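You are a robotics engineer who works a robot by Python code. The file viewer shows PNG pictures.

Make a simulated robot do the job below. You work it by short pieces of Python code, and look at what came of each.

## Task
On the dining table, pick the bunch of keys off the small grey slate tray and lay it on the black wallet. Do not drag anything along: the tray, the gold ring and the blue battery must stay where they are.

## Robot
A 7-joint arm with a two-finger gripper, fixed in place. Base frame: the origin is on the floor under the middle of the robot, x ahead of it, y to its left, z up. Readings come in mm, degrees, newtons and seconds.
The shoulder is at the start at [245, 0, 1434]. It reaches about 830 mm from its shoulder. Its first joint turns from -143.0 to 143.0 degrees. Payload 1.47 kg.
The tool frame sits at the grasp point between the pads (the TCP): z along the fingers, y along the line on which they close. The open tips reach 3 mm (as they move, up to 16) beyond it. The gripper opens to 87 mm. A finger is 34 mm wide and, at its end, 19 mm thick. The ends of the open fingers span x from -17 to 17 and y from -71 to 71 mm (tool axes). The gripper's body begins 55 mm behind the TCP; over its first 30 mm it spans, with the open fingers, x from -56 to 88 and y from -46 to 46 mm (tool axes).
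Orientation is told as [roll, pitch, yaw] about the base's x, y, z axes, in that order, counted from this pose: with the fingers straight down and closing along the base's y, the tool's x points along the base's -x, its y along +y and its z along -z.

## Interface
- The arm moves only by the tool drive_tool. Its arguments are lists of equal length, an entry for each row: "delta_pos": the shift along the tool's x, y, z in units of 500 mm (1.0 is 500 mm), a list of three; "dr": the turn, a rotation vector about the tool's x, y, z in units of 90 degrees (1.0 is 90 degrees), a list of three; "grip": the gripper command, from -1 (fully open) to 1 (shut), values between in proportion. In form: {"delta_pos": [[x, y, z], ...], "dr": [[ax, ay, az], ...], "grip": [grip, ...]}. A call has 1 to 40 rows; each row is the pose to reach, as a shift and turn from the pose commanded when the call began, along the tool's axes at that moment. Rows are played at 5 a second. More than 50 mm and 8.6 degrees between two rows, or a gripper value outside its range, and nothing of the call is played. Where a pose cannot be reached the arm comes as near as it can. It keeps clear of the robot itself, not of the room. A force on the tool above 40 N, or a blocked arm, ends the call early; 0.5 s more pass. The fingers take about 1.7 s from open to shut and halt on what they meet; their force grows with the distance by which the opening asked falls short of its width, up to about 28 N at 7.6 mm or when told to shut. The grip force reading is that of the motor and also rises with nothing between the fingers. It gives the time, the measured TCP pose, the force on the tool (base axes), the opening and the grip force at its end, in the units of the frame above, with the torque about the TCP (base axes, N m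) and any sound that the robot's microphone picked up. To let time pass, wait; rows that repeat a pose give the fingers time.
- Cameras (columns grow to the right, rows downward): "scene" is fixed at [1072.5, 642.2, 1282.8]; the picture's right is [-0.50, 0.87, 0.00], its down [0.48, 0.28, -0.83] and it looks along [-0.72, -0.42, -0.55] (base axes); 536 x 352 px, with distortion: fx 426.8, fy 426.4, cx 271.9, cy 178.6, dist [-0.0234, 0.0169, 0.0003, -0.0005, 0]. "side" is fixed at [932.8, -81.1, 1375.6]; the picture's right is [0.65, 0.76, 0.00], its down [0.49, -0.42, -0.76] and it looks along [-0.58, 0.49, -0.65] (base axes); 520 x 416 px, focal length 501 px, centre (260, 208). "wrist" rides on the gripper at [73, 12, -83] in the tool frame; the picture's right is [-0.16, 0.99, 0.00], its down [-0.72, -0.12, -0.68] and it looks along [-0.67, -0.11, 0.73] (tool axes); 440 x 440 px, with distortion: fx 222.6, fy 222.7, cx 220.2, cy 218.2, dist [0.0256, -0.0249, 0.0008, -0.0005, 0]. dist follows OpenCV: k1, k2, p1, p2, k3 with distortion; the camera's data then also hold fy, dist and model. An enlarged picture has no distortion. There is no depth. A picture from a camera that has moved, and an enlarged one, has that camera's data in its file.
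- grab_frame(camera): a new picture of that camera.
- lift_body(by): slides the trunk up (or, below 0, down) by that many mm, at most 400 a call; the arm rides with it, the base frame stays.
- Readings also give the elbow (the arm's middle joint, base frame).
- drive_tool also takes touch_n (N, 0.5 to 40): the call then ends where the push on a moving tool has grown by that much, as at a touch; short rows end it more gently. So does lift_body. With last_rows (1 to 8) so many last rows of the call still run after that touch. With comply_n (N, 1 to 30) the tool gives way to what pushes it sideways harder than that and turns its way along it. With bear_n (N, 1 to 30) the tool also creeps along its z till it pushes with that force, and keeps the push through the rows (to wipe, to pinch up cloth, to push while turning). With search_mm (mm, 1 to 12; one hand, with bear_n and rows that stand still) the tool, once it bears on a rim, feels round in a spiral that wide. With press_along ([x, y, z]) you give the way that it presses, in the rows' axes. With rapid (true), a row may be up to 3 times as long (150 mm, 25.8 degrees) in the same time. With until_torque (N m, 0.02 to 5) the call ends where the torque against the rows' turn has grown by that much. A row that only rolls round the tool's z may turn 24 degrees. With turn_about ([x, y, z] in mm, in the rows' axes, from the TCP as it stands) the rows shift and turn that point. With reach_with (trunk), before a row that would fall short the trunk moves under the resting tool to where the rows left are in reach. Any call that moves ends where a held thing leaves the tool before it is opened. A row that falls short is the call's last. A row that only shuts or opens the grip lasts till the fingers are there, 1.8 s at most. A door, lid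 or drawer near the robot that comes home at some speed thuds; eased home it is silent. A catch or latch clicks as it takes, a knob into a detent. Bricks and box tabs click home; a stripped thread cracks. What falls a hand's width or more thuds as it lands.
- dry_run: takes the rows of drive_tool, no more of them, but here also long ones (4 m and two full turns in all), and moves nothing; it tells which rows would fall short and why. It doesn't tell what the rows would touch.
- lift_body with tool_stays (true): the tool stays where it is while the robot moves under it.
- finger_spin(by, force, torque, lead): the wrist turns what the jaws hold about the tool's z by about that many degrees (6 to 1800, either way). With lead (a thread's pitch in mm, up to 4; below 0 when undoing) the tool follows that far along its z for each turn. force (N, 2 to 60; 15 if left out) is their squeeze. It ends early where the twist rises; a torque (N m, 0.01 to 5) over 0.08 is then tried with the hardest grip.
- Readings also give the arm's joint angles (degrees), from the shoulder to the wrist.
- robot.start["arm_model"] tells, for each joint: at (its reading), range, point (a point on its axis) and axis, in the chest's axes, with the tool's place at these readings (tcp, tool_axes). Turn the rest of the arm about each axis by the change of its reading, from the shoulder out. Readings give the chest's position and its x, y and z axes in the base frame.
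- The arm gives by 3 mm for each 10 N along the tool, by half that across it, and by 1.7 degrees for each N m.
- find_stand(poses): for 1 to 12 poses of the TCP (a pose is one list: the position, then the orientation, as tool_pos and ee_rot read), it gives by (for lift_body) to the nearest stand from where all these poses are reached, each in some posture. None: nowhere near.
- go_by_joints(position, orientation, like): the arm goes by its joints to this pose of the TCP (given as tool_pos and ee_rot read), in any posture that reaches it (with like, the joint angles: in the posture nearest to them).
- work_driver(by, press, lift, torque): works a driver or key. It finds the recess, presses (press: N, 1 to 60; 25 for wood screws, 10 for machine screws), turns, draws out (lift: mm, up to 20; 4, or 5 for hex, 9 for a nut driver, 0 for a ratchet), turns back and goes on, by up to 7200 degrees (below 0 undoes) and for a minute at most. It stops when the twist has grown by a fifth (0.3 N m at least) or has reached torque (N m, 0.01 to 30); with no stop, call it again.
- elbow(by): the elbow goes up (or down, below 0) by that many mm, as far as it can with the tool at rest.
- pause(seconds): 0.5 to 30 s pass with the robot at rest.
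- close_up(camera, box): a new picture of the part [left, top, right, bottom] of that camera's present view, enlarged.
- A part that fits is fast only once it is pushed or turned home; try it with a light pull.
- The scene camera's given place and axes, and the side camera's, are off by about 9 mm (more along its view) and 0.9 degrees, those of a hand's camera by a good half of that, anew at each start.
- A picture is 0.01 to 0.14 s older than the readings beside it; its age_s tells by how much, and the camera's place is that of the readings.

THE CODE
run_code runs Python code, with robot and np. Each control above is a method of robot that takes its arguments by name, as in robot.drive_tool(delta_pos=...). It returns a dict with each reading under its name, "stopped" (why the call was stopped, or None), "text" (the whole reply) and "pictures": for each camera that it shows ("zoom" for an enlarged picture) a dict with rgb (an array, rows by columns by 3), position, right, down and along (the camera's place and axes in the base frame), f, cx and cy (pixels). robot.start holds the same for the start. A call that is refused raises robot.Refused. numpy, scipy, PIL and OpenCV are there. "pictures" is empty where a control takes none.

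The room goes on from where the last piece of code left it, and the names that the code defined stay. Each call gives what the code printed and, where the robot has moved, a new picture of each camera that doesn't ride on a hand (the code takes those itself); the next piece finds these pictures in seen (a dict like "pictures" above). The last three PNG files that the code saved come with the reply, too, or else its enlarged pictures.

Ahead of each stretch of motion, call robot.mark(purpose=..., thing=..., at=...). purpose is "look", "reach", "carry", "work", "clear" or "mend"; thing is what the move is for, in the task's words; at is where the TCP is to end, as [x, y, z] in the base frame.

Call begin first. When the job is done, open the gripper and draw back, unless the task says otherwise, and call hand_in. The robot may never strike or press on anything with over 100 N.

Request:
begin()

```text
The code runs in /workdir/runs/start0.
time: 0.0
tool_pos: [122.6, 369.8, 1012.8]
ee_rot: [0.2, -0.1, 0.0]
contact_force: [0.3, -0.3, -0.3]
ft_torque: [0.04, -0.02, 0.01]
width: 86.6
gripper_force: 0.0
joint angles: [-74.6, 11.1, -36.1, 19.1, -64.6, -39.3, 89.4]
elbow: [123.2, 210.5, 1196.7]
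trunk travel left (down, up): [-724.0, 516.0]
chest position: [0.3, 1.9, 1349.0]
chest axes: [[1.0, 0.0002, 0.0], [-0.0002, 1.0, 0.0], [0.0, 0.0, 1.0]]
at 0 s; pictures: scene, side
```

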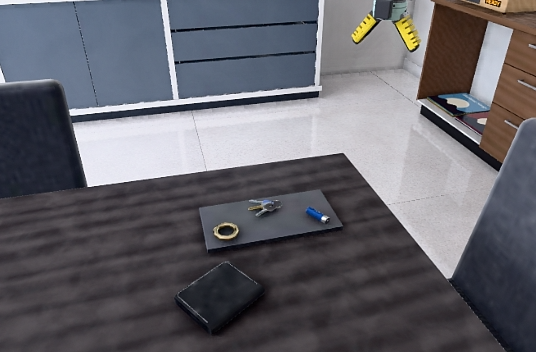

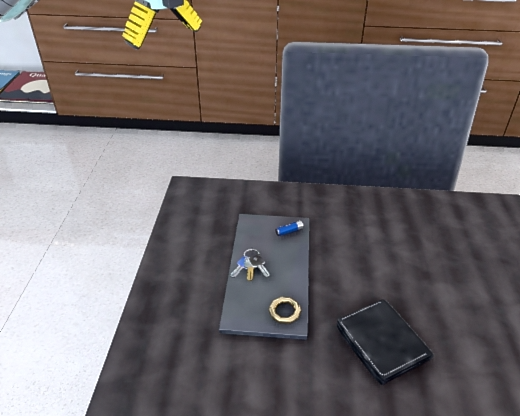

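```python
from PIL import Image
import cv2
print(robot.start.keys())
print(robot.start['arm_model'])
for k,p in robot.start['pictures'].items():
    print(k,{a:b for a,b in p.items() if a!='rgb'})
z1=robot.close_up(camera='side',box=[215,230,290,295])
z2=robot.close_up(camera='scene',box=[230,180,300,235])
for z in (z1,z2):
    print(z['text'])
    print({a:b for a,b in z['pictures']['zoom'].items() if a!='rgb'}, z['pictures']['zoom']['rgb'].shape)
```

```text
dict_keys(['stopped', 'text', 'time', 'tool_pos', 'ee_rot', 'contact_force', 'ft_torque', 'width', 'gripper_force', 'joint angles', 'elbow', 'trunk travel left (down, up)', 'chest position', 'chest axes', 'pictures', 'arm_model'])
{'at': [-74.58, 11.11, -36.1, 19.08, -64.59, -39.34, 89.4], 'range': [[-141.0, 141.0], [-24.0, 37.0], [-36.0, 36.0], [-17.0, 37.0], [-164.0, 164.0], [-39.0, 39.0], [-172.0, 172.0]], 'point': [[245.0, 0.0, 85.0], [252.1, 25.8, -89.6], [237.9, 78.2, -160.5], [122.3, 209.6, -153.7], [122.8, 250.9, -131.5], [124.1, 369.4, -153.9], [124.1, 369.6, -213.9]], 'axis': [[0.0, 0.0, -1.0], [2.892, -0.7979, 0.0], [-0.4445, -1.611, -1.0987], [1.7357, 1.6914, -3.1822], [0.0096, 0.8808, 0.4734], [2.9998, -0.0329, 0.0005], [0.0002, 0.004, -1.0]], 'slides': [False, False, False, False, False, False, False], 'tcp': [124.1, 370.1, -336.3], 'tool_axes': [[-1.0, 0.0005, -0.0002], [0.0005, 1.0, 0.004], [0.0002, 0.004, -1.0]]}
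scene {'position': array([1072.5,  642.2, 1282.8]), 'right': array([-0.5005,  0.8658,  0.    ]), 'down': array([ 0.4771,  0.2758, -0.8345]), 'along': array([-0.7225, -0.4176, -0.551 ]), 'f': 426.8, 'cx': 271.9, 'cy': 178.6, 'fy': 426.4, 'dist': array([-0.0234,  0.0169,  0.0003, -0.0005,  0.    ]), 'model': 'radial', 'age_s': 0.067}
wrist {'position': array([  52.3,  380.9, 1095.3]), 'right': array([0.1578, 0.9875, 0.0058]), 'down': array([ 0.7239, -0.1196,  0.6795]), 'along': array([ 0.6716, -0.103 , -0.7337]), 'f': 222.6, 'cx': 220.2, 'cy': 218.2, 'fy': 222.7, 'dist': array([ 0.0256, -0.0249,  0.0008, -0.0005,  0.    ]), 'model': 'radial', 'age_s': 0.065}
side {'position': array([ 932.8,  -81.1, 1375.6]), 'right': array([0.6473, 0.7622, 0.    ]), 'down': array([ 0.494 , -0.4195, -0.7616]), 'along': array([-0.5805,  0.493 , -0.6481]), 'f': 501.1, 'cx': 260.0, 'cy': 208.0, 'age_s': 0.077}
6.40 times; it has an f, cx and cy of its own
{'position': array([ 932.8,  -81.1, 1375.6]), 'right': array([0.6473, 0.7622, 0.    ]), 'down': array([ 0.494 , -0.4195, -0.7616]), 'along': array([-0.5805,  0.493 , -0.6481]), 'f': 3206.8, 'cx': 308.0, 'cy': -140.8, 'age_s': 0.077} (416, 520, 3)
6.37 times; it has an f, cx and cy of its own
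{'position': array([1072.5,  642.2, 1282.8]), 'right': array([-0.5005,  0.8658,  0.    ]), 'down': array([ 0.4771,  0.2758, -0.8345]), 'along': array([-0.7225, -0.4176, -0.551 ]), 'f': 2719.9, 'cx': 311.7, 'cy': -9.0, 'age_s': 0.067} (351, 536, 3)
at 0 s; pictures: 002_zoom.png, 003_zoom.png
```

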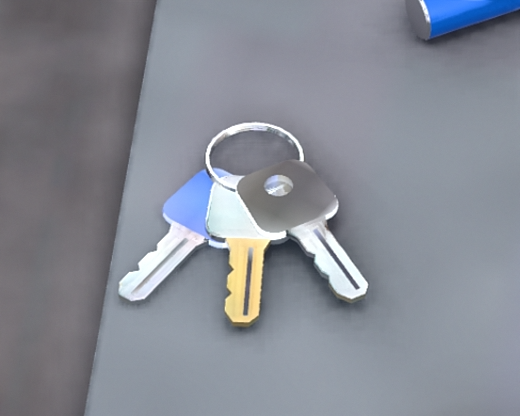

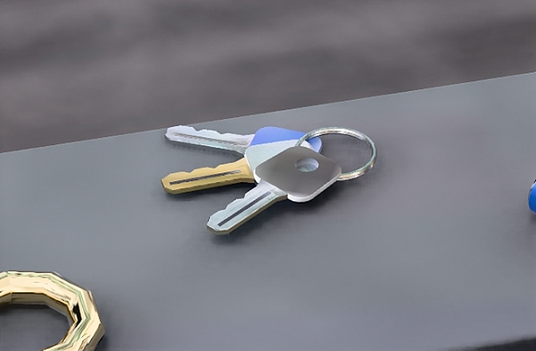

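```python
K_side=z1['pictures']['zoom']; K_scene=z2['pictures']['zoom']
T_side=robot.close_up(camera='side',box=[180,200,360,345])['pictures']['zoom']
T_scene=robot.close_up(camera='scene',box=[190,170,355,275])['pictures']['zoom']
W_side=robot.close_up(camera='side',box=[325,290,445,390])['pictures']['zoom']
W_scene=robot.close_up(camera='scene',box=[160,255,280,340])['pictures']['zoom']
def up(p,name,s=2):
    im=Image.fromarray(p['rgb']); im=im.resize((im.width*s,im.height*s),Image.LANCZOS); im.save(name)
up(T_side,'a.png');up(T_scene,'b.png'); up(robot.start['pictures']['wrist'],'c.png')
```

```text
at 0 s; pictures: a.png, b.png, c.png
```

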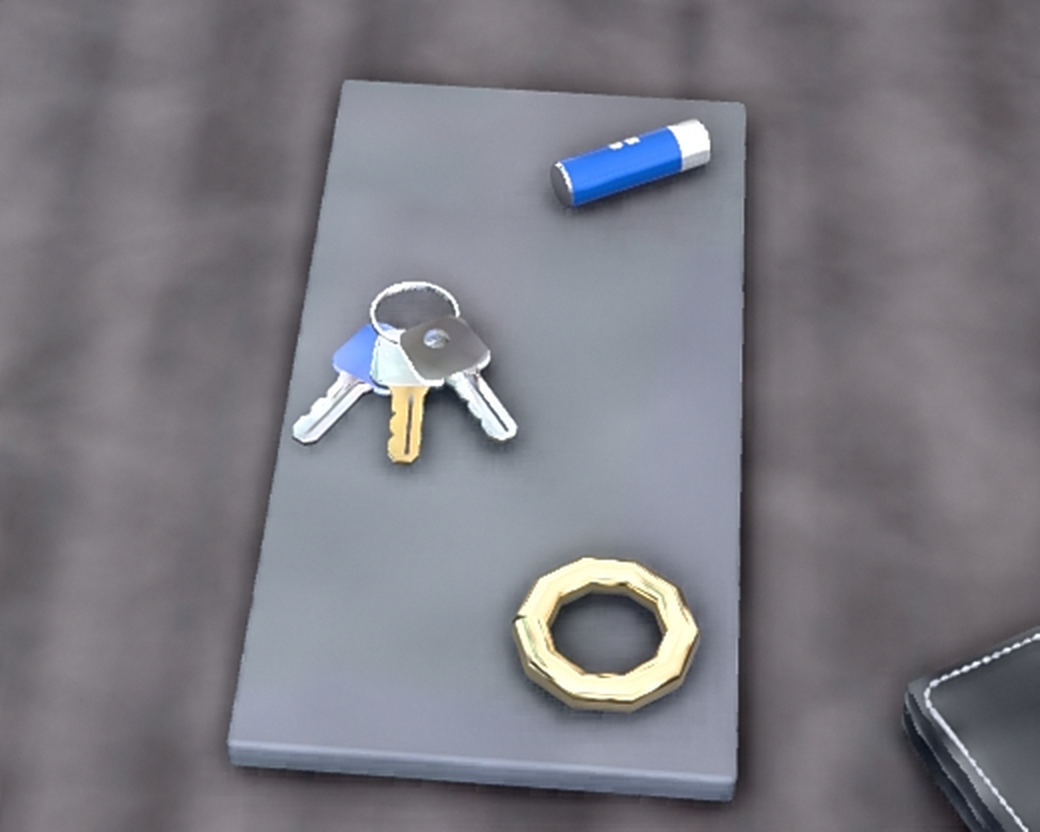

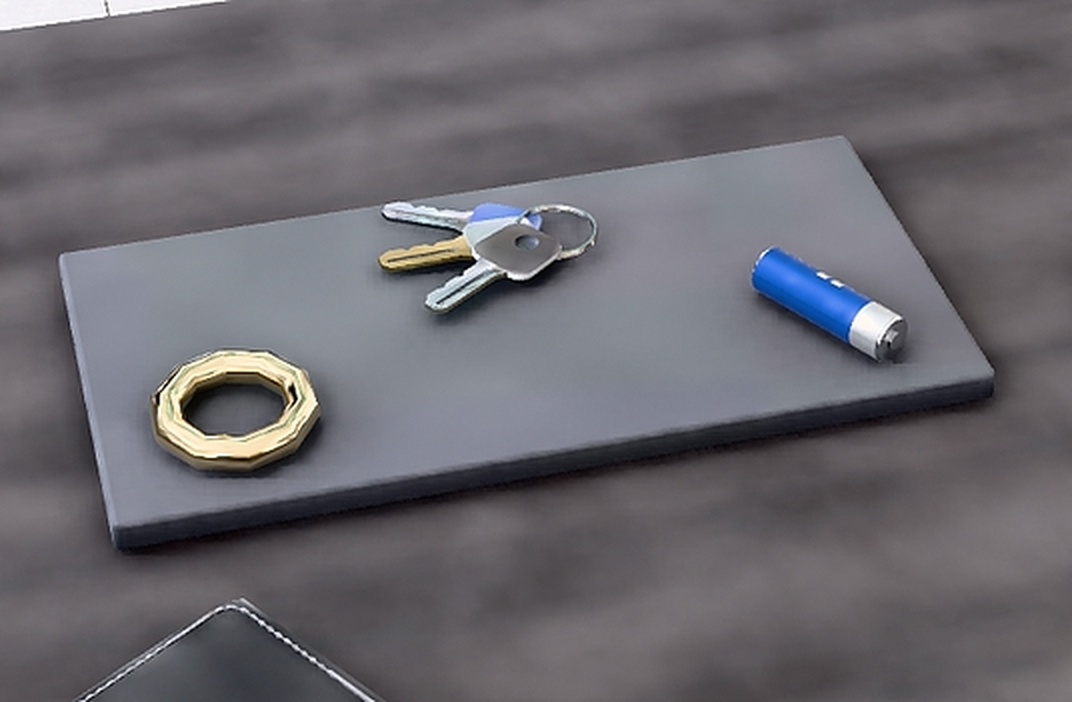

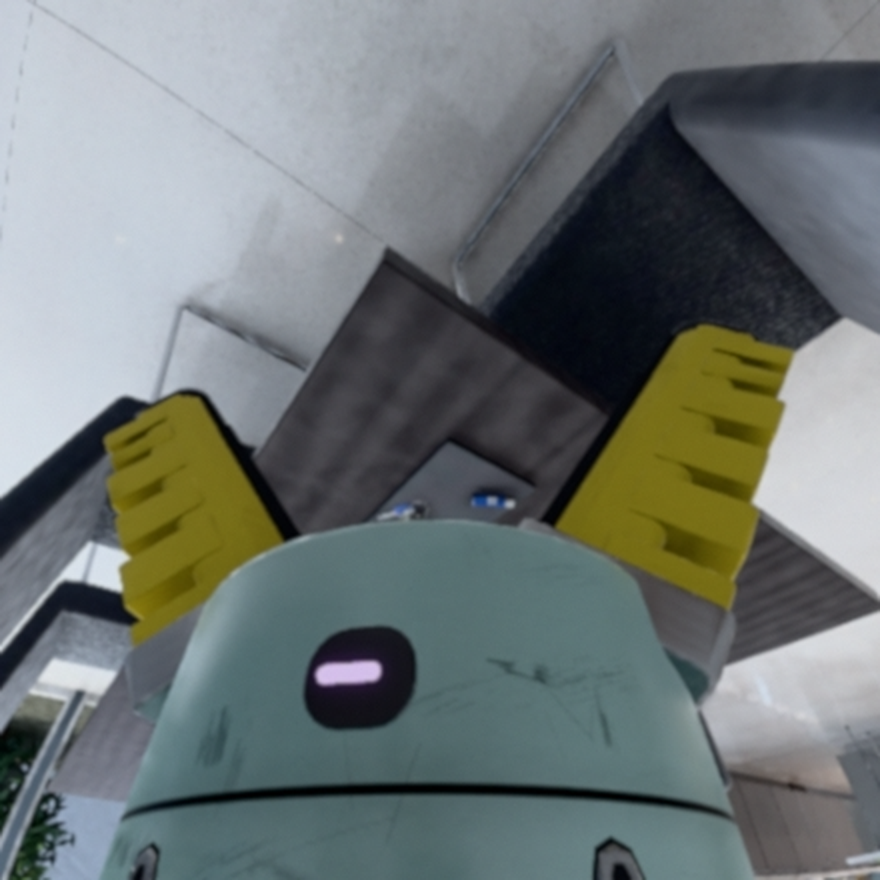

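```python
def ray(p,u,v):
    fx=p['f'];fy=p.get('fy',fx)
    if 'dist' in p:
        K=np.array([[fx,0,p['cx']],[0,fy,p['cy']],[0,0,1]])
        x,y=cv2.undistortPoints(np.array([[[u,v]]],float),K,np.array(p['dist']))[0,0]
    else: x=(u-p['cx'])/fx;y=(v-p['cy'])/fy
    d=x*np.array(p['right'])+y*np.array(p['down'])+np.array(p['along'])
    return np.array(p['position'],float),d/np.linalg.norm(d)
def tri(*rs):
    A=np.zeros((3,3));b=np.zeros(3)
    for o,d in rs:
        M=np.eye(3)-np.outer(d,d);A+=M;b+=M@o
    X=np.linalg.solve(A,b)
    return X,[round(float(np.linalg.norm(np.cross(X-o,d))),1) for o,d in rs]
def onz(r,z):
    o,d=r;return o+d*(z-o[2])/d[2]
def proj(p,X):
    d=np.array(X)-p['position'];c=np.array([d@p['right'],d@p['down'],d@p['along']])
    fx=p['f'];fy=p.get('fy',fx)
    K=np.array([[fx,0,p['cx']],[0,fy,p['cy']],[0,0,1]])
    return cv2.projectPoints(c[None],np.zeros(3),np.zeros(3),K,np.array(p.get('dist',np.zeros(5))))[0][0,0]
np.set_printoptions(precision=1,suppress=True)
pairs={'c1':((345,81),(842,136)),'c2':((745,103),(994,374)),'c3':((735,781),(116,530)),'c4':((229,742),(60,255))}
for k,(a,b) in pairs.items():
    print(k,tri(ray(T_side,a[0]/2,a[1]/2),ray(T_scene,b[0]/2,b[1]/2)))
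kp={'tipblue':((127,295),(167,132)),'tipgold':((241,322),(163,183)),'tipblk':((354,295),(212,227)),'hole':((278,185),(307,165)),'ringtop':((255,125),(374,153))}
for k,(a,b) in kp.items():
    print(k,tri(ray(K_side,*a),ray(K_scene,*b)))
up(W_side,'a.png');up(W_scene,'b.png')
G_side=robot.close_up(camera='side',box=[110,0,215,70])['pictures']['zoom']
G_scene=robot.close_up(camera='scene',box=[340,0,435,62])['pictures']['zoom']
im=Image.new('RGB',(1056,416));im.paste(Image.fromarray(G_side['rgb']),(0,0));im.paste(Image.fromarray(G_scene['rgb']),(520,0));im.save('c.png')
```

```text
c1 (array([362.9, 351.9, 752.6]), [0.3, 0.3])
c2 (array([456.7, 443.7, 754.7]), [1.1, 1.1])
c3 (array([640.3, 258.3, 753.1]), [2.1, 2.1])
c4 (array([546.9, 166.2, 752.3]), [1.3, 1.3])
tipblue (array([478.1, 243.6, 755.4]), [0.8, 0.8])
tipgold (array([505.2, 259.1, 757.9]), [1.4, 1.4])
tipblk (array([518.5, 285.7, 760. ]), [1.3, 1.3])
hole (array([476.7, 295.4, 760.4]), [1.1, 1.1])
ringtop (array([453.1, 307.4, 755.5]), [0.0, 0.0])
at 0 s; pictures: a.png, b.png, c.png
```

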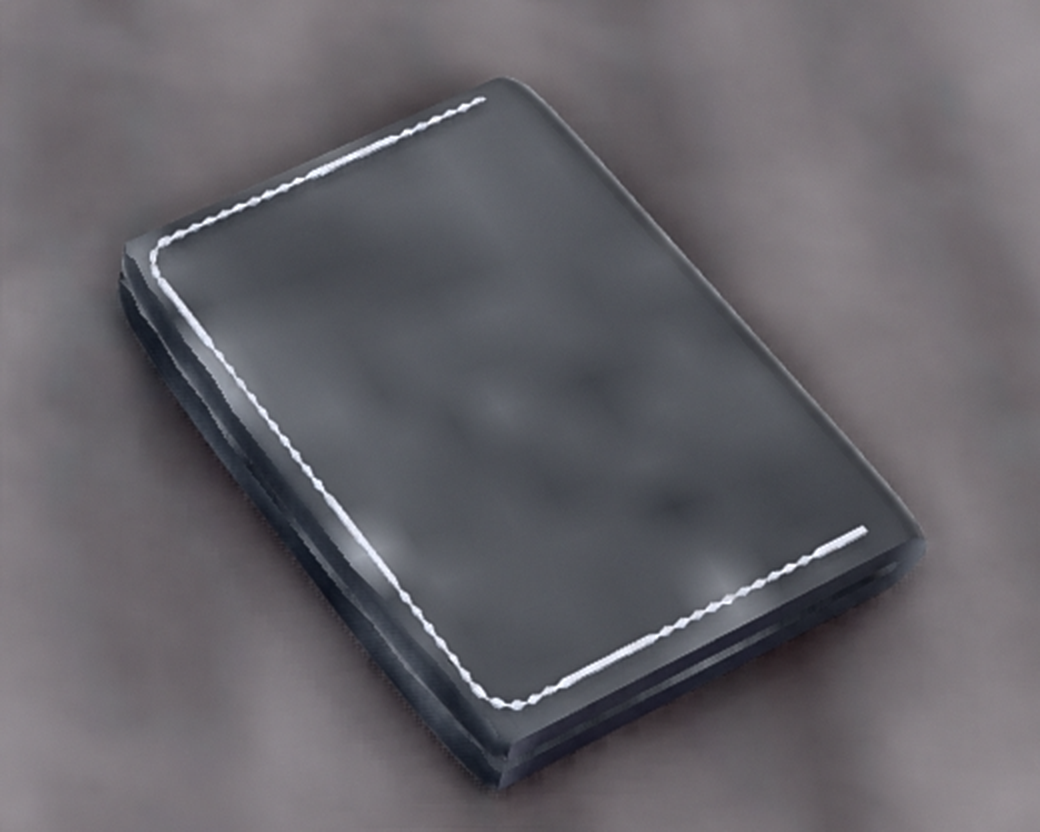

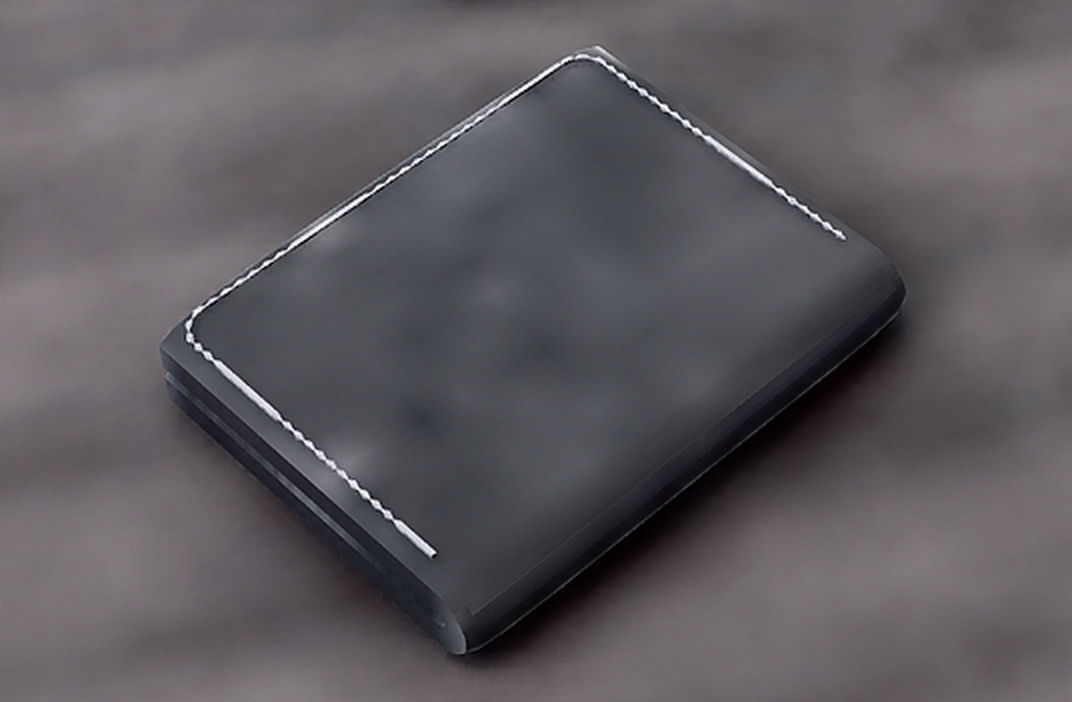

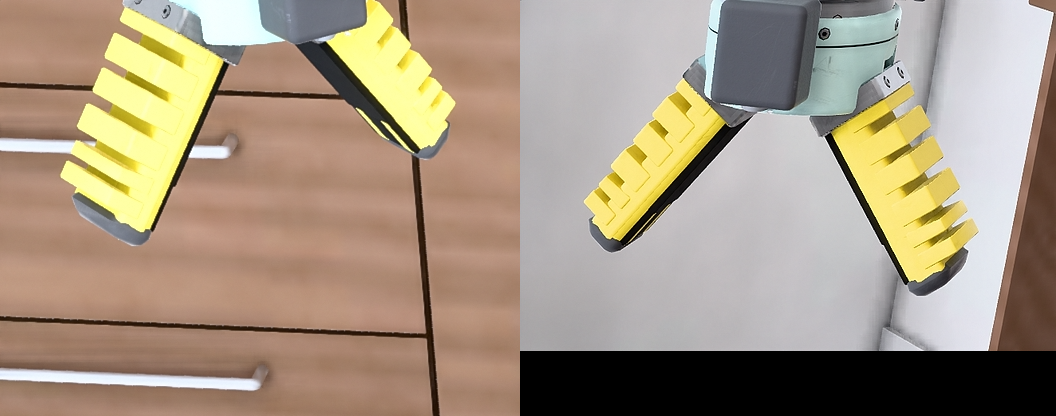

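```python
wp={'s1':((484,99),(844,237)),'s2':((865,529),(435,554)),'k1':((155,255),(585,57)),'k2':((508,706),(189,328))}
Wp={}
for k,(a,b) in wp.items():
    Wp[k]=tri(ray(W_side,a[0]/2,a[1]/2),ray(W_scene,b[0]/2,b[1]/2));print(k,Wp[k])
for a in [(125,243),(510,76),(925,540),(512,742)]:
    print(onz(ray(W_side,a[0]/2,a[1]/2),762))
def rect(p,c,z,half=50,s=8):
    n=int(2*half*s)
    xs=c[0]+(np.arange(n)-n/2)/s; ys=c[1]-(np.arange(n)-n/2)/s
    X,Y=np.meshgrid(xs,ys);P=np.stack([X,Y,np.full_like(X,z)],-1)-p['position']
    a=P@p['right'];b=P@p['down'];w=P@p['along'];x=a/w;y=b/w
    if 'dist' in p:
        k1,k2,p1,p2,k3=p['dist'];r2=x*x+y*y;f=1+k1*r2+k2*r2*r2
        x,y=x*f+2*p1*x*y+p2*(r2+2*x*x),y*f+p1*(r2+2*y*y)+2*p2*x*y
    u=x*p['f']+p['cx'];v=y*p.get('fy',p['f'])+p['cy']
    im=cv2.remap(p['rgb'],u.astype(np.float32),v.astype(np.float32),cv2.INTER_CUBIC)
    ov=im.copy()
    for g in range(int(np.ceil((c[0]-half)/10))*10,int(c[0]+half),10):
        px=int((g-c[0])*s+n/2);cv2.line(ov,(px,0),(px,n),(255,255,0),1);cv2.putText(im,str(g),(px+2,12),0,0.4,(255,255,255),1);cv2.putText(ov,str(g),(px+2,12),0,0.4,(255,255,255),1)
    for g in range(int(np.ceil((c[1]-half)/10))*10,int(c[1]+half),10):
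        py=int(-(g-c[1])*s+n/2);cv2.line(ov,(0,py),(n,py),(255,255,0),1);cv2.putText(im,str(g),(2,py-2),0,0.4,(255,255,255),1);cv2.putText(ov,str(g),(2,py-2),0,0.4,(255,255,255),1)
    return cv2.addWeighted(im,0.75,ov,0.25,0)
Image.fromarray(rect(K_side,[480,280],757.5)).save('a.png')
Image.fromarray(rect(K_scene,[480,280],757.5)).save('b.png')
Image.fromarray(rect(robot.start['pictures']['side'],[560,320],753,half=230,s=2)).save('c.png')
```

```text
s1 (array([673.3, 382.9, 764.2]), [2.7, 2.7])
s2 (array([773.8, 359.2, 764.8]), [3.1, 3.1])
k1 (array([657.7, 310.3, 763.7]), [2.6, 2.6])
k2 (array([755.8, 287.2, 764.5]), [3.2, 3.2])
[654.4 307.7 762. ]
[674.8 390.8 762. ]
[784.  365.5 762. ]
[762.9 282.6 762. ]
at 0 s; pictures: a.png, b.png, c.png
```

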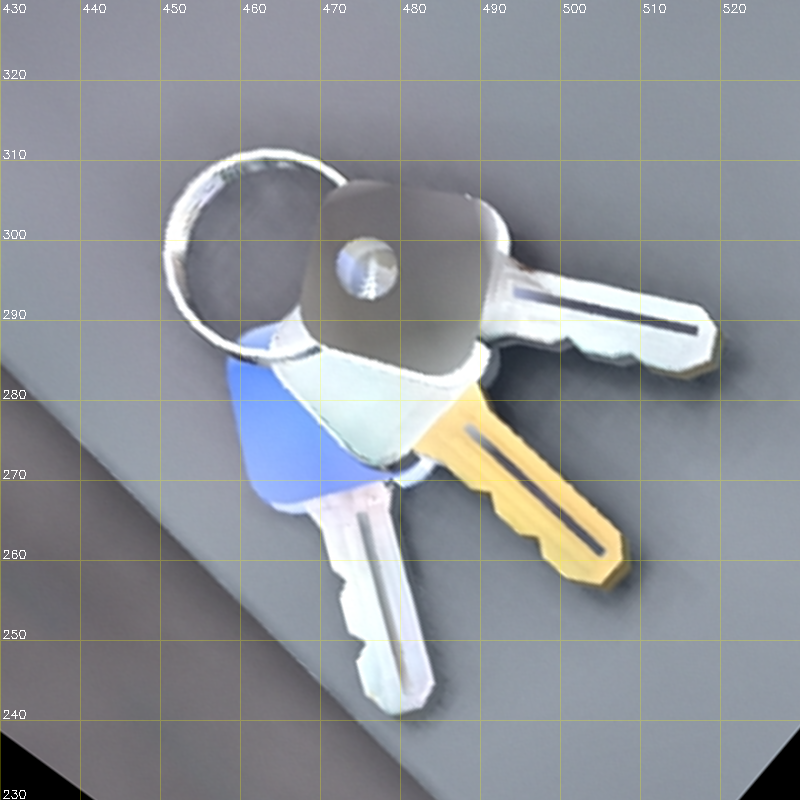

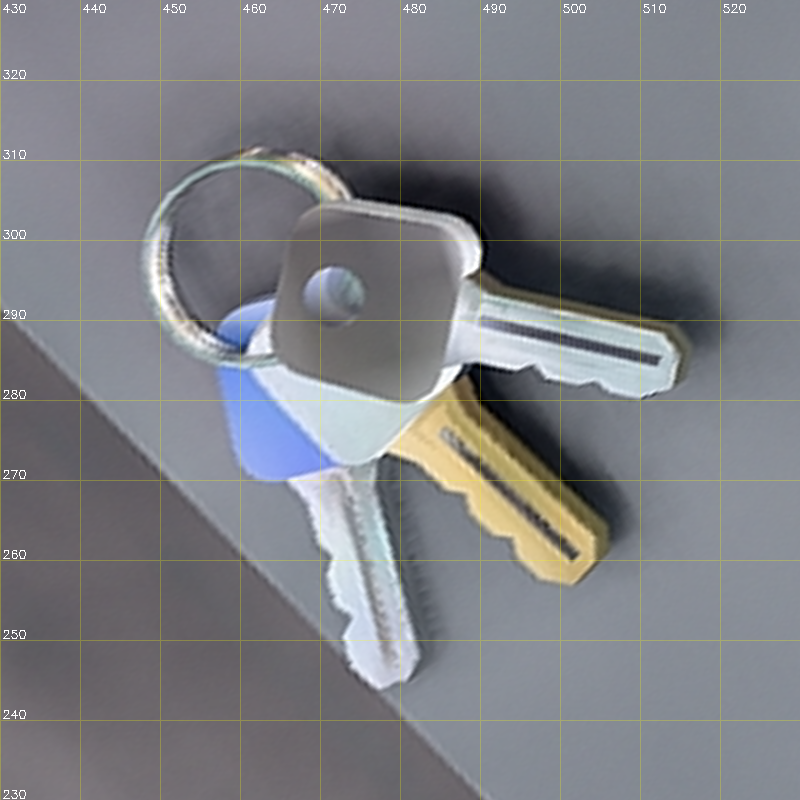

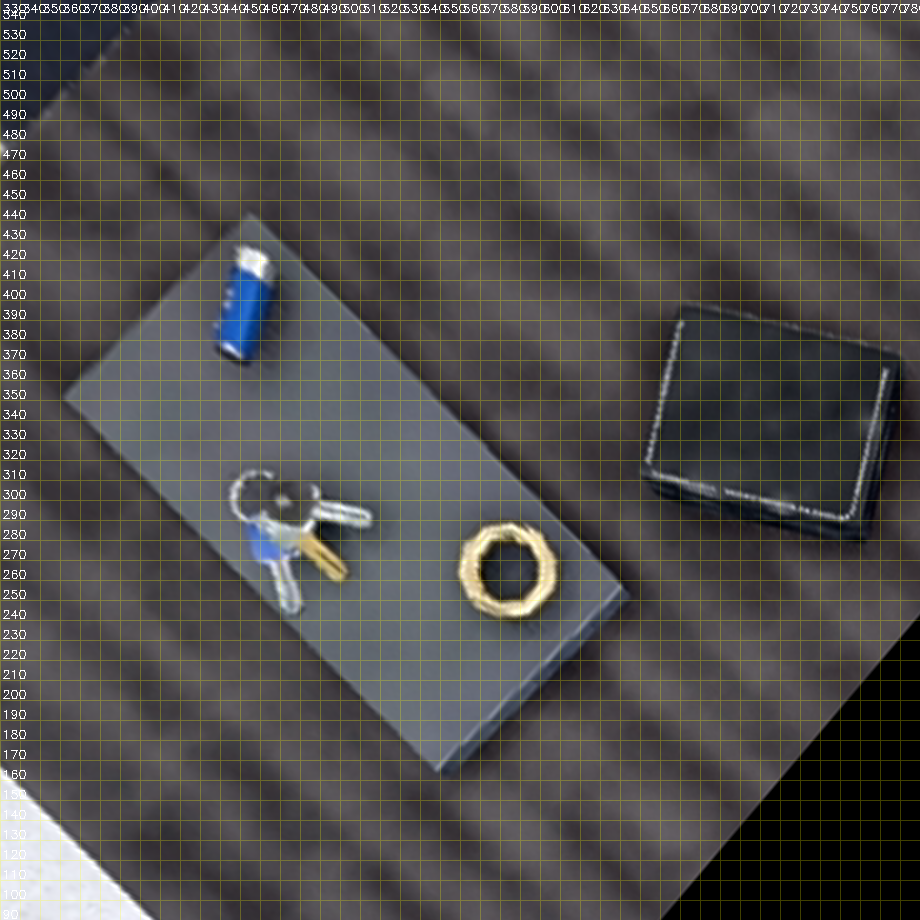

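```python
from scipy.spatial.transform import Rotation as Rot
R0=np.diag([-1.,1,-1])
def Rof(rpy): return Rot.from_euler('xyz',rpy,degrees=True).as_matrix()@R0
st=robot.start
P=np.array(st['tool_pos']);R=Rof(st['ee_rot'])
def draw(p,pts,name,s=2):
    im=np.array(Image.fromarray(p['rgb']).resize((p['rgb'].shape[1]*s,p['rgb'].shape[0]*s),Image.LANCZOS))
    for X in pts:
        u,v=proj(p,X)*s; cv2.circle(im,(int(round(u)),int(round(v))),3,(255,0,0),-1)
    Image.fromarray(im).save(name)
pts=[P+R@np.array(q) for q in [(0,0,0),(17,43.5,0),(-17,43.5,0),(17,-43.5,0),(-17,-43.5,0),(17,71,-5),(-17,71,-5),(17,-71,-5),(-17,-71,-5),(0,0,-55)]]
draw(G_side,pts,'a.png');draw(G_scene,pts,'b.png');draw(st['pictures']['wrist'],pts,'c.png')
w=st['pictures']['wrist'];print(R.T@(w['position']-P))
```

```text
[ 70.2  11.4 -82.6]
at 0 s; pictures: a.png, b.png, c.png
```

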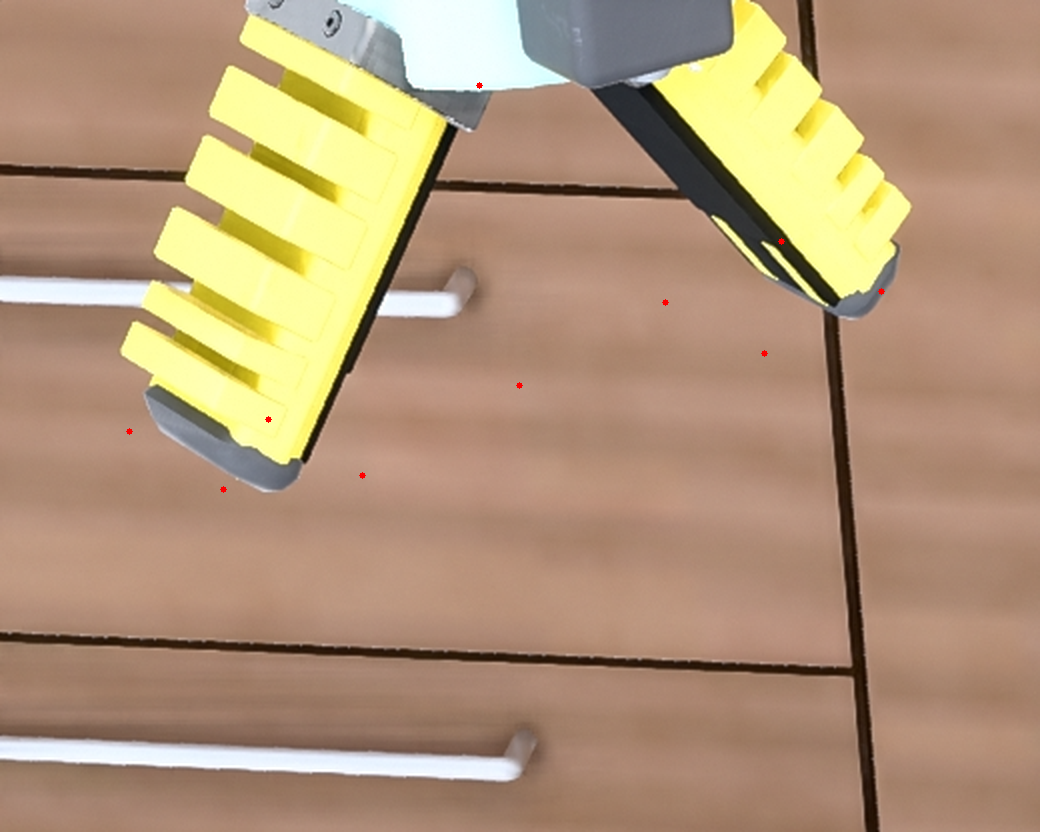

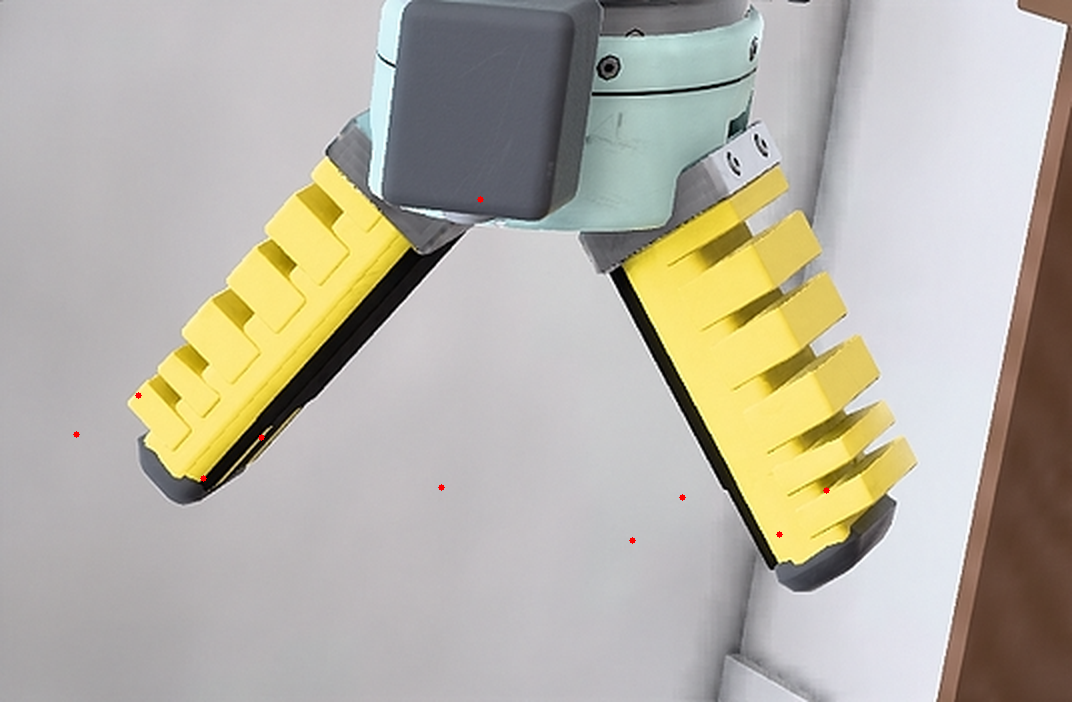

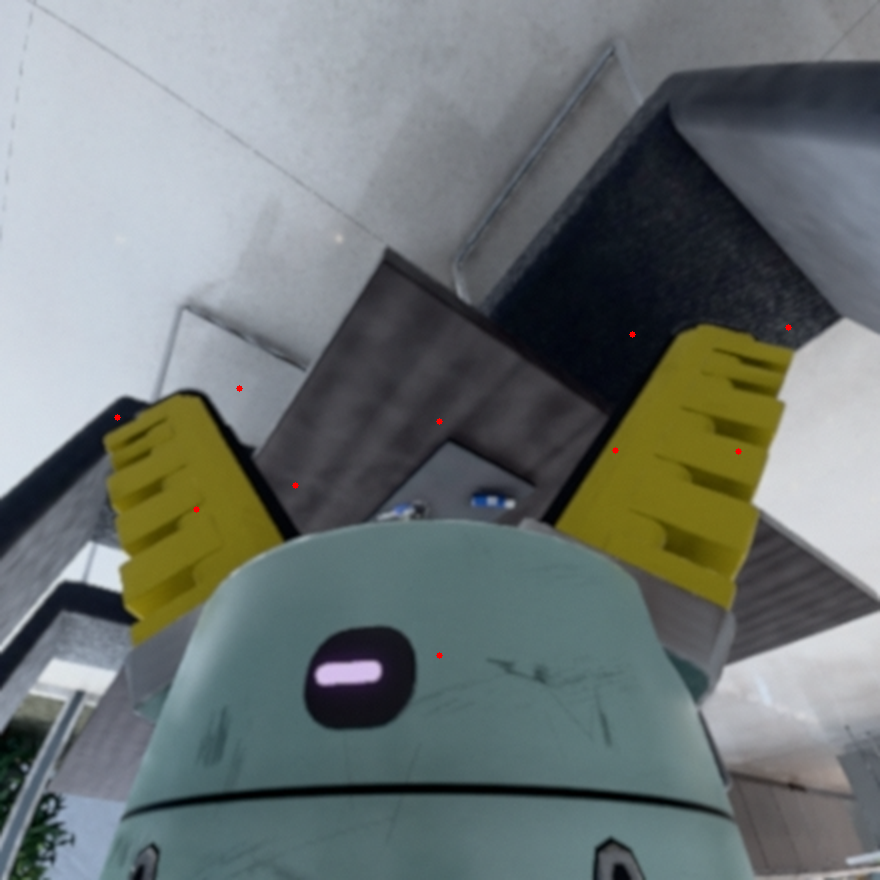

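```python
poses=[[474,288,830,0,0,-45],[474,288,765,0,0,-45],[600,320,840,0,0,-45],[713,348,830,0,0,-45],[713,348,772,0,0,-45]]
print(robot.find_stand(poses=poses)['text'])
print(robot.find_stand(poses=poses+[[750,370,750,0,0,-45]])['text'])
s=st['pictures']['side'];c=st['pictures']['scene']
print('table corner',tri(ray(s,172,176.5),ray(c,344,153)))
print('chair top corner',tri(ray(s,286,45),ray(c,528,119)))
print('table corner w/ wrist',tri(ray(s,172,176.5),ray(c,344,153),ray(w,387/2,247/2)))
print('tray corner w/ wrist',proj(w,[362.9,351.9,752.6])*2,proj(w,[456.7,443.7,754.7])*2)
from scipy.spatial.transform import Slerp
def rows(P0,Rc,Ps,Rs,gs):
    return dict(delta_pos=[(Rc.T@(np.array(p)-P0)/500).tolist() for p in Ps],dr=[(Rot.from_matrix(Rc.T@r).as_rotvec(degrees=True)/90).tolist() for r in Rs],grip=[float(g) for g in gs])
print(robot.dry_run(**rows(P,R,[p[:3] for p in poses],[Rof(p[3:]) for p in poses],[-1]*5))['text'])
```

```text
by: None
by: None
table corner (array([161.8, 328.7, 737.3]), [0.2, 0.2])
chair top corner (array([105. , 702.1, 903. ]), [3.8, 3.8])
table corner w/ wrist (array([169.5, 326.2, 742.8]), [1.4, 5.2, 4.3])
tray corner w/ wrist [458.1 432. ] [547.6 483. ]
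would fall short: row 3, 4, 5 (row 3: the arm can't take that pose from this posture; short by 120.0 mm and 0.0 degrees; no clear posture reaches the last pose from here; with reach_with the robot looks for a place from which the rows are in reach)
at 0 s; pictures: scene, side
```

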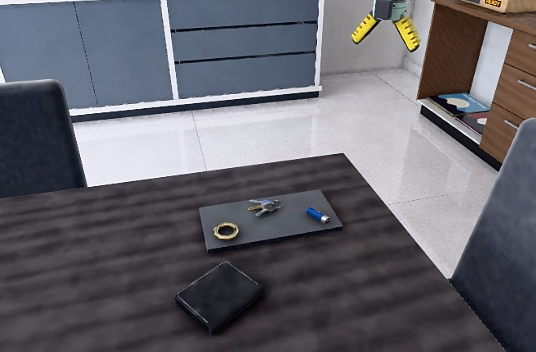

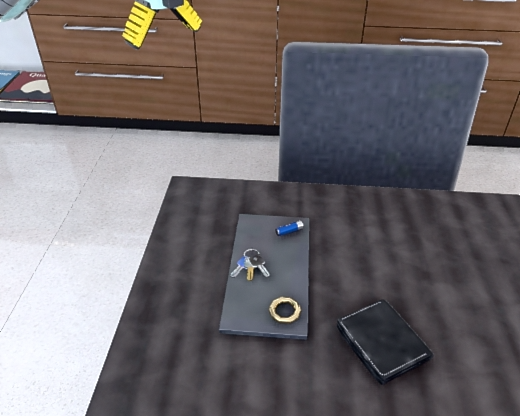

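```python
for p in poses+[[713,348,772,0,0,0],[713,348,772,0,0,45],[690,335,772,0,0,-45],[670,325,772,0,0,-45]]:
    print(p,robot.find_stand(poses=[p])['text'])
am=st['arm_model']
at=np.array(am['at']);rng=np.array(am['range']);pt=np.array(am['point']);ax=np.array(am['axis'])
print(np.linalg.norm(ax,axis=1))
def fk(q,ch):
    Rr=np.eye(3);t=np.zeros(3);js=[]
    for i in range(7):
        js.append(Rr@pt[i]+t+ch)
        Ri=Rot.from_rotvec(ax[i]*np.radians(q[i]-at[i])).as_matrix()
        t=t+Rr@(pt[i]-Ri@pt[i]);Rr=Rr@Ri
    return Rr@np.array(am['tcp'])+t+ch,Rr@np.array(am['tool_axes']).T,np.array(js)
from scipy.optimize import least_squares
def ik(Pt,Rt,ch,q0):
    def f(q):
        p,r,_=fk(q,ch);return np.r_[p-Pt,Rot.from_matrix(r@Rt.T).as_rotvec(degrees=True)*5,(q-q0)*0.01]
    s=least_squares(f,np.clip(q0,rng[:,0]+.01,rng[:,1]-.01),bounds=(rng[:,0],rng[:,1]))
    return s.x,np.linalg.norm(s.fun[:3]),np.linalg.norm(s.fun[3:6])/5
ch0=np.array(st['chest position'])
for by in (0,-100,-150,-200,-250,-300,-350,-400):
    for p in (poses[1],poses[4]):
        q,e,er=ik(np.array(p[:3]),Rof(p[3:]),ch0+[0,0,by],at)
        print(by,p[:3],q,round(e,1),round(er,1),fk(q,ch0+[0,0,by])[2][3])
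```

```text
[474, 288, 830, 0, 0, -45] by: -100.0
[474, 288, 765, 0, 0, -45] by: -200.0
[600, 320, 840, 0, 0, -45] by: -200.0
[713, 348, 830, 0, 0, -45] by: None
[713, 348, 772, 0, 0, -45] by: None
[713, 348, 772, 0, 0, 0] by: None
[713, 348, 772, 0, 0, 45] by: None
[690, 335, 772, 0, 0, -45] by: None
[670, 325, 772, 0, 0, -45] by: None
[1. 3. 2. 4. 1. 3. 1.]
0 [474, 288, 765] [-37.2   8.7  -6.4  11.8 -11.5 -23.6  91. ] 38.3 3.3 [ 371.7  175.  1085.2]
0 [713, 348, 772] [-22.9  12.7  -6.9  11.8  -9.2 -23.6  76.9] 178.9 15.5 [ 438.9  153.5 1126.8]
-100 [474, 288, 765] [-25.9   7.9 -19.4  17.3 -35.4 -32.3  83.8] 0.0 0.0 [ 358.1  194.7 1005.5]
-100 [713, 348, 772] [-23.5  15.8  -7.2  11.8  -8.6 -27.2  78.2] 136.8 14.0 [ 454.   164.  1063.3]
-150 [474, 288, 765] [-29.5   7.8 -22.   22.3 -43.9 -37.6  75.1] 0.0 0.0 [336.4 208.3 963. ]
-150 [713, 348, 772] [-23.6  17.6  -7.3  11.8  -8.  -29.1  78.7] 121.6 13.3 [ 460.3  168.1 1034.5]
-200 [474, 288, 765] [-26.4   8.6 -30.2  23.1 -61.4 -39.   69. ] 0.0 0.0 [328.1 223.  951.1]
-200 [713, 348, 772] [-23.7  19.4  -7.4  11.8  -7.3 -31.1  79.1] 110.4 12.8 [ 465.3  171.2 1007.2]
-250 [474, 288, 765] [-24.    9.6 -36.   22.6 -72.7 -39.   68.4] 13.2 1.9 [324.4 227.5 933.6]
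-250 [713, 348, 772] [-23.7  21.2  -7.4  11.8  -6.4 -33.   79.6] 103.3 12.4 [468.8 172.9 981. ]
-300 [474, 288, 765] [-28.8  10.8 -36.   24.1 -77.5 -39.   65.6] 38.9 7.2 [309.3 235.4 892.3]
-300 [713, 348, 772] [-23.6  23.1  -7.4  11.8  -5.3 -34.9  80. ] 100.1 12.4 [470.6 173.1 955.4]
-350 [474, 288, 765] [-35.8  12.3 -36.   26.7 -86.1 -39.   59.3] 55.5 13.3 [284.2 244.4 854.1]
-350 [713, 348, 772] [-23.4  25.   -7.4  11.8  -4.1 -36.7  80.4] 100.7 12.7 [470.5 171.9 929.9]
-400 [474, 288, 765] [-42.6  14.6 -36.   29.  -96.3 -39.   52.2] 67.8 19.1 [259.2 251.  821.7]
-400 [713, 348, 772] [-23.1  26.9  -7.3  11.9  -2.7 -38.3  80.8] 104.9 13.3 [468.6 169.3 903.9]
at 0 s; pictures: scene, side
```

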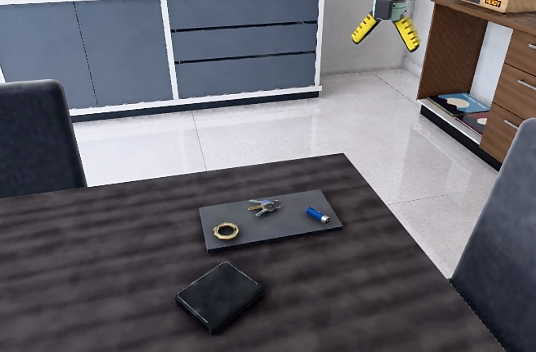

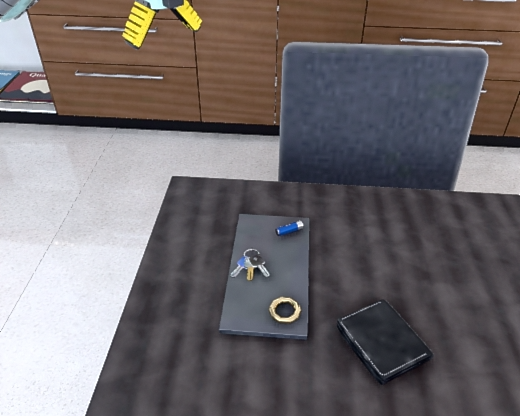

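```python
def pose(p,yaw,tilt,roll=0): return list(map(float,p))+[float(roll),float(-tilt),float(yaw)]
print(Rof([0,-30,0])[:,2])
for tilt in (10,15,20,25,30,35,40,45):
    print(tilt,[robot.find_stand(poses=[pose([703,332,776],yaw,tilt)])['text'] for yaw in (36,15,0,-13)],
          robot.find_stand(poses=[pose([474,288,765],-45,tilt)])['text'])
for r in (480,490,500,510,520,530):
    print(r,robot.find_stand(poses=[pose([245+r*.809,r*.588,776],0,0)])['text'])
```

```text
[ 0.5  0.  -0.9]
10 ['by: None', 'by: None', 'by: None', 'by: None'] by: -200.0
15 ['by: None', 'by: None', 'by: None', 'by: None'] by: -200.0
20 ['by: -400.0', 'by: -400.0', 'by: -300.0', 'by: None'] by: -200.0
25 ['by: -400.0', 'by: -400.0', 'by: -400.0', 'by: None'] by: -200.0
30 ['by: -300.0', 'by: -300.0', 'by: -400.0', 'by: -400.0'] by: -200.0
35 ['by: -300.0', 'by: -300.0', 'by: -400.0', 'by: -400.0'] by: -200.0
40 ['by: -300.0', 'by: -300.0', 'by: -400.0', 'by: -400.0'] by: -200.0
45 ['by: -300.0', 'by: -300.0', 'by: -300.0', 'by: -400.0'] by: -200.0
480 by: -300.0
490 by: -300.0
500 by: -400.0
510 by: -300.0
520 by: None
530 by: None
at 0 s; pictures: scene, side
```

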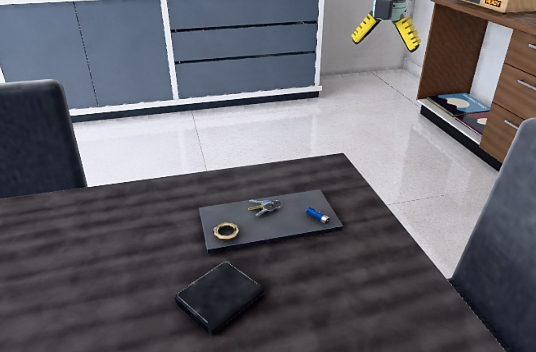

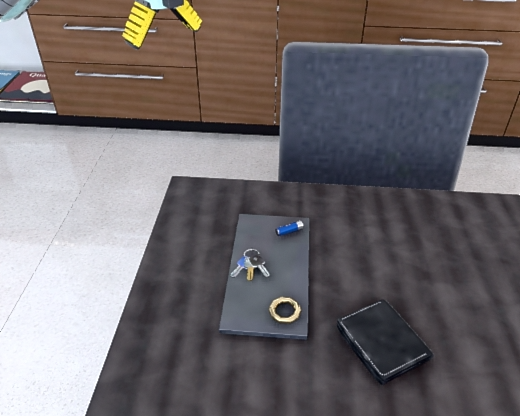

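```python
print('chair2 corner',tri(ray(c,58,81),ray(w,125/2,400/2)),onz(ray(c,58,81),915),onz(ray(c,0,84),915))
print('chair1',onz(ray(s,286,44),915),onz(ray(s,486,50),915))
for gt in (0,10,20):
  for tilt,yaw in ((18,36),(20,30),(20,15),(22,25),(25,25)):
    print(gt,tilt,yaw,robot.find_stand(poses=[pose([474,288,765],-45,gt),pose([474,288,810],-45,gt),pose([703,332,776],yaw,tilt),pose([700,330,820],yaw,tilt)])['text'])
for z in (776,826,876,926,976,1026,1076,1126,1176,1226):
    print(z,robot.dry_run(**rows(P,R,[[703,332,z]],[Rof([0,-20,25])],[-1]))['text'][:150])
for z in (865,915,965,1015,1065,1115,1165):
    print(z,robot.dry_run(**rows(P,R,[[474,288,z]],[Rof([0,0,-45])],[-1]))['text'][:150])
```

```text
chair2 corner (array([ 416.6, -182. ,  775.6]), [190.4, 190.4]) [ 477.9 -297.7  915. ] [ 559.6 -401.5  915. ]
chair1 [114.5 692.5 915. ] [ 431.1 1013.   915. ]
0 18 36 by: None
0 20 30 by: None
0 20 15 by: None
0 22 25 by: None
0 25 25 by: None
10 18 36 by: None
10 20 30 by: None
10 20 15 by: None
10 22 25 by: -200.0
10 25 25 by: -200.0
20 18 36 by: None
20 20 30 by: None
20 20 15 by: None
20 22 25 by: -200.0
20 25 25 by: -200.0
776 would fall short: row 1 (row 1: the arm can't take that pose from this posture; short by 145.0 mm and 7.0 degrees; the last pose is in reach with the 
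826 would fall short: row 1 (row 1: the arm can't take that pose from this posture; short by 106.0 mm and 6.0 degrees; the last pose is in reach with the 
876 would fall short: row 1 (row 1: the arm can't take that pose from this posture; short by 69.0 mm and 4.0 degrees; the last pose is in reach with the t
926 would fall short: row 1 (row 1: the arm can't take that pose from this posture; short by 37.0 mm and 2.0 degrees; the last pose is in reach with the t
976 would fall short: row 1 (row 1: the arm can't take that pose from this posture; short by 11.0 mm and 1.0 degrees; the last pose is in reach with the t
1026 every row is in reach
1076 would fall short: row 1 (row 1: joint 3, 6 at its end (1 is at the shoulder); short by 561.0 mm and 30.0 degrees; another posture of the arm reaches t
1126 would fall short: row 1 (row 1: joint 3, 6 at its end (1 is at the shoulder); short by 581.0 mm and 31.0 degrees; another posture of the arm reaches t
1176 would fall short: row 1 (row 1: joint 3, 6 at its end (1 is at the shoulder); short by 593.0 mm and 31.0 degrees; another posture of the arm reaches t
1226 would fall short: row 1 (row 1: joint 3, 6 at its end (1 is at the shoulder); short by 614.0 mm and 31.0 degrees; another posture of the arm reaches t
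865 every row is in reach
915 every row is in reach
965 every row is in reach
1015 would fall short: row 1 (row 1: joint 3, 6 at its end (1 is at the shoulder); short by 338.0 mm and 42.0 degrees; the last pose is in reach with the t
1065 would fall short: row 1 (row 1: joint 3, 6 at its end (1 is at the shoulder); short by 354.0 mm and 43.0 degrees; the last pose is in reach with the t
1115 would fall short: row 1 (row 1: joint 3, 6 at its end (1 is at the shoulder); short by 371.0 mm and 44.0 degrees; the last pose is in reach with the t
1165 would fall short: row 1 (row 1: joint 3, 6 at its end (1 is at the shoulder); short by 389.0 mm and 44.0 degrees; the last pose is in reach with the t
at 0 s; pictures: scene, side
```

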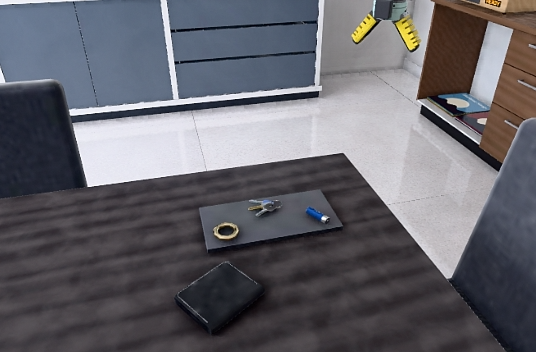

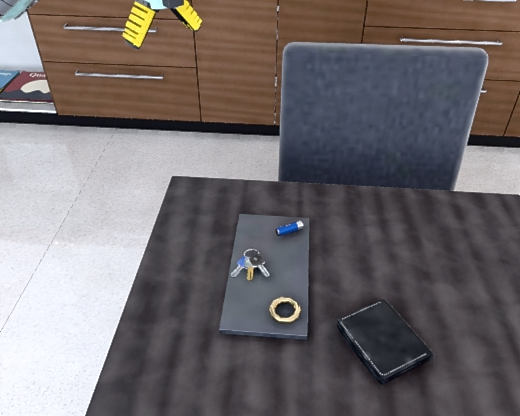

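```python
import io,contextlib
for tgt in ([706,331],[700,328]):
 for zeq in (1016,1036,1066):
  for tilt in (16,18,20,22):
    Ps=[[474,288,985],[474,288,945],[490,292,990],[600,312,1020],tgt+[zeq]]
    Rs=[Rof([0,0,-45])]*3+[Rof([0,-tilt/2,-10]),Rof([0,-tilt,25])]
    print(tgt,zeq,tilt,robot.dry_run(**rows(P,R,Ps,Rs,[-1]*5))['text'][:130])
```

```text
[706, 331] 1016 16 would fall short: row 5 (row 5: the arm can't take that pose from this posture; short by 19.0 mm and 6.0 degrees; no clear posture
[706, 331] 1016 18 would fall short: row 5 (row 5: the arm can't take that pose from this posture; short by 9.0 mm and 3.0 degrees; the last pose is 
[706, 331] 1016 20 every row is in reach
[706, 331] 1016 22 every row is in reach
[706, 331] 1036 16 would fall short: row 5 (row 5: the arm can't take that pose from this posture; short by 12.0 mm and 4.0 degrees; no clear posture
[706, 331] 1036 18 every row is in reach
[706, 331] 1036 20 every row is in reach
[706, 331] 1036 22 every row is in reach
[706, 331] 1066 16 would fall short: row 5 (row 5: the arm can't take that pose from this posture; short by 8.0 mm and 2.0 degrees; no clear posture 
[706, 331] 1066 18 every row is in reach
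[706, 331] 1066 20 every row is in reach
[706, 331] 1066 22 every row is in reach
[700, 328] 1016 16 would fall short: row 5 (row 5: the arm can't take that pose from this posture; short by 8.0 mm and 3.0 degrees; the last pose is 
[700, 328] 1016 18 every row is in reach
[700, 328] 1016 20 every row is in reach
[700, 328] 1016 22 every row is in reach
[700, 328] 1036 16 every row is in reach
[700, 328] 1036 18 every row is in reach
[700, 328] 1036 20 every row is in reach
[700, 328] 1036 22 every row is in reach
[700, 328] 1066 16 every row is in reach
[700, 328] 1066 18 every row is in reach
[700, 328] 1066 20 every row is in reach
[700, 328] 1066 22 every row is in reach
at 0 s; pictures: scene, side
```

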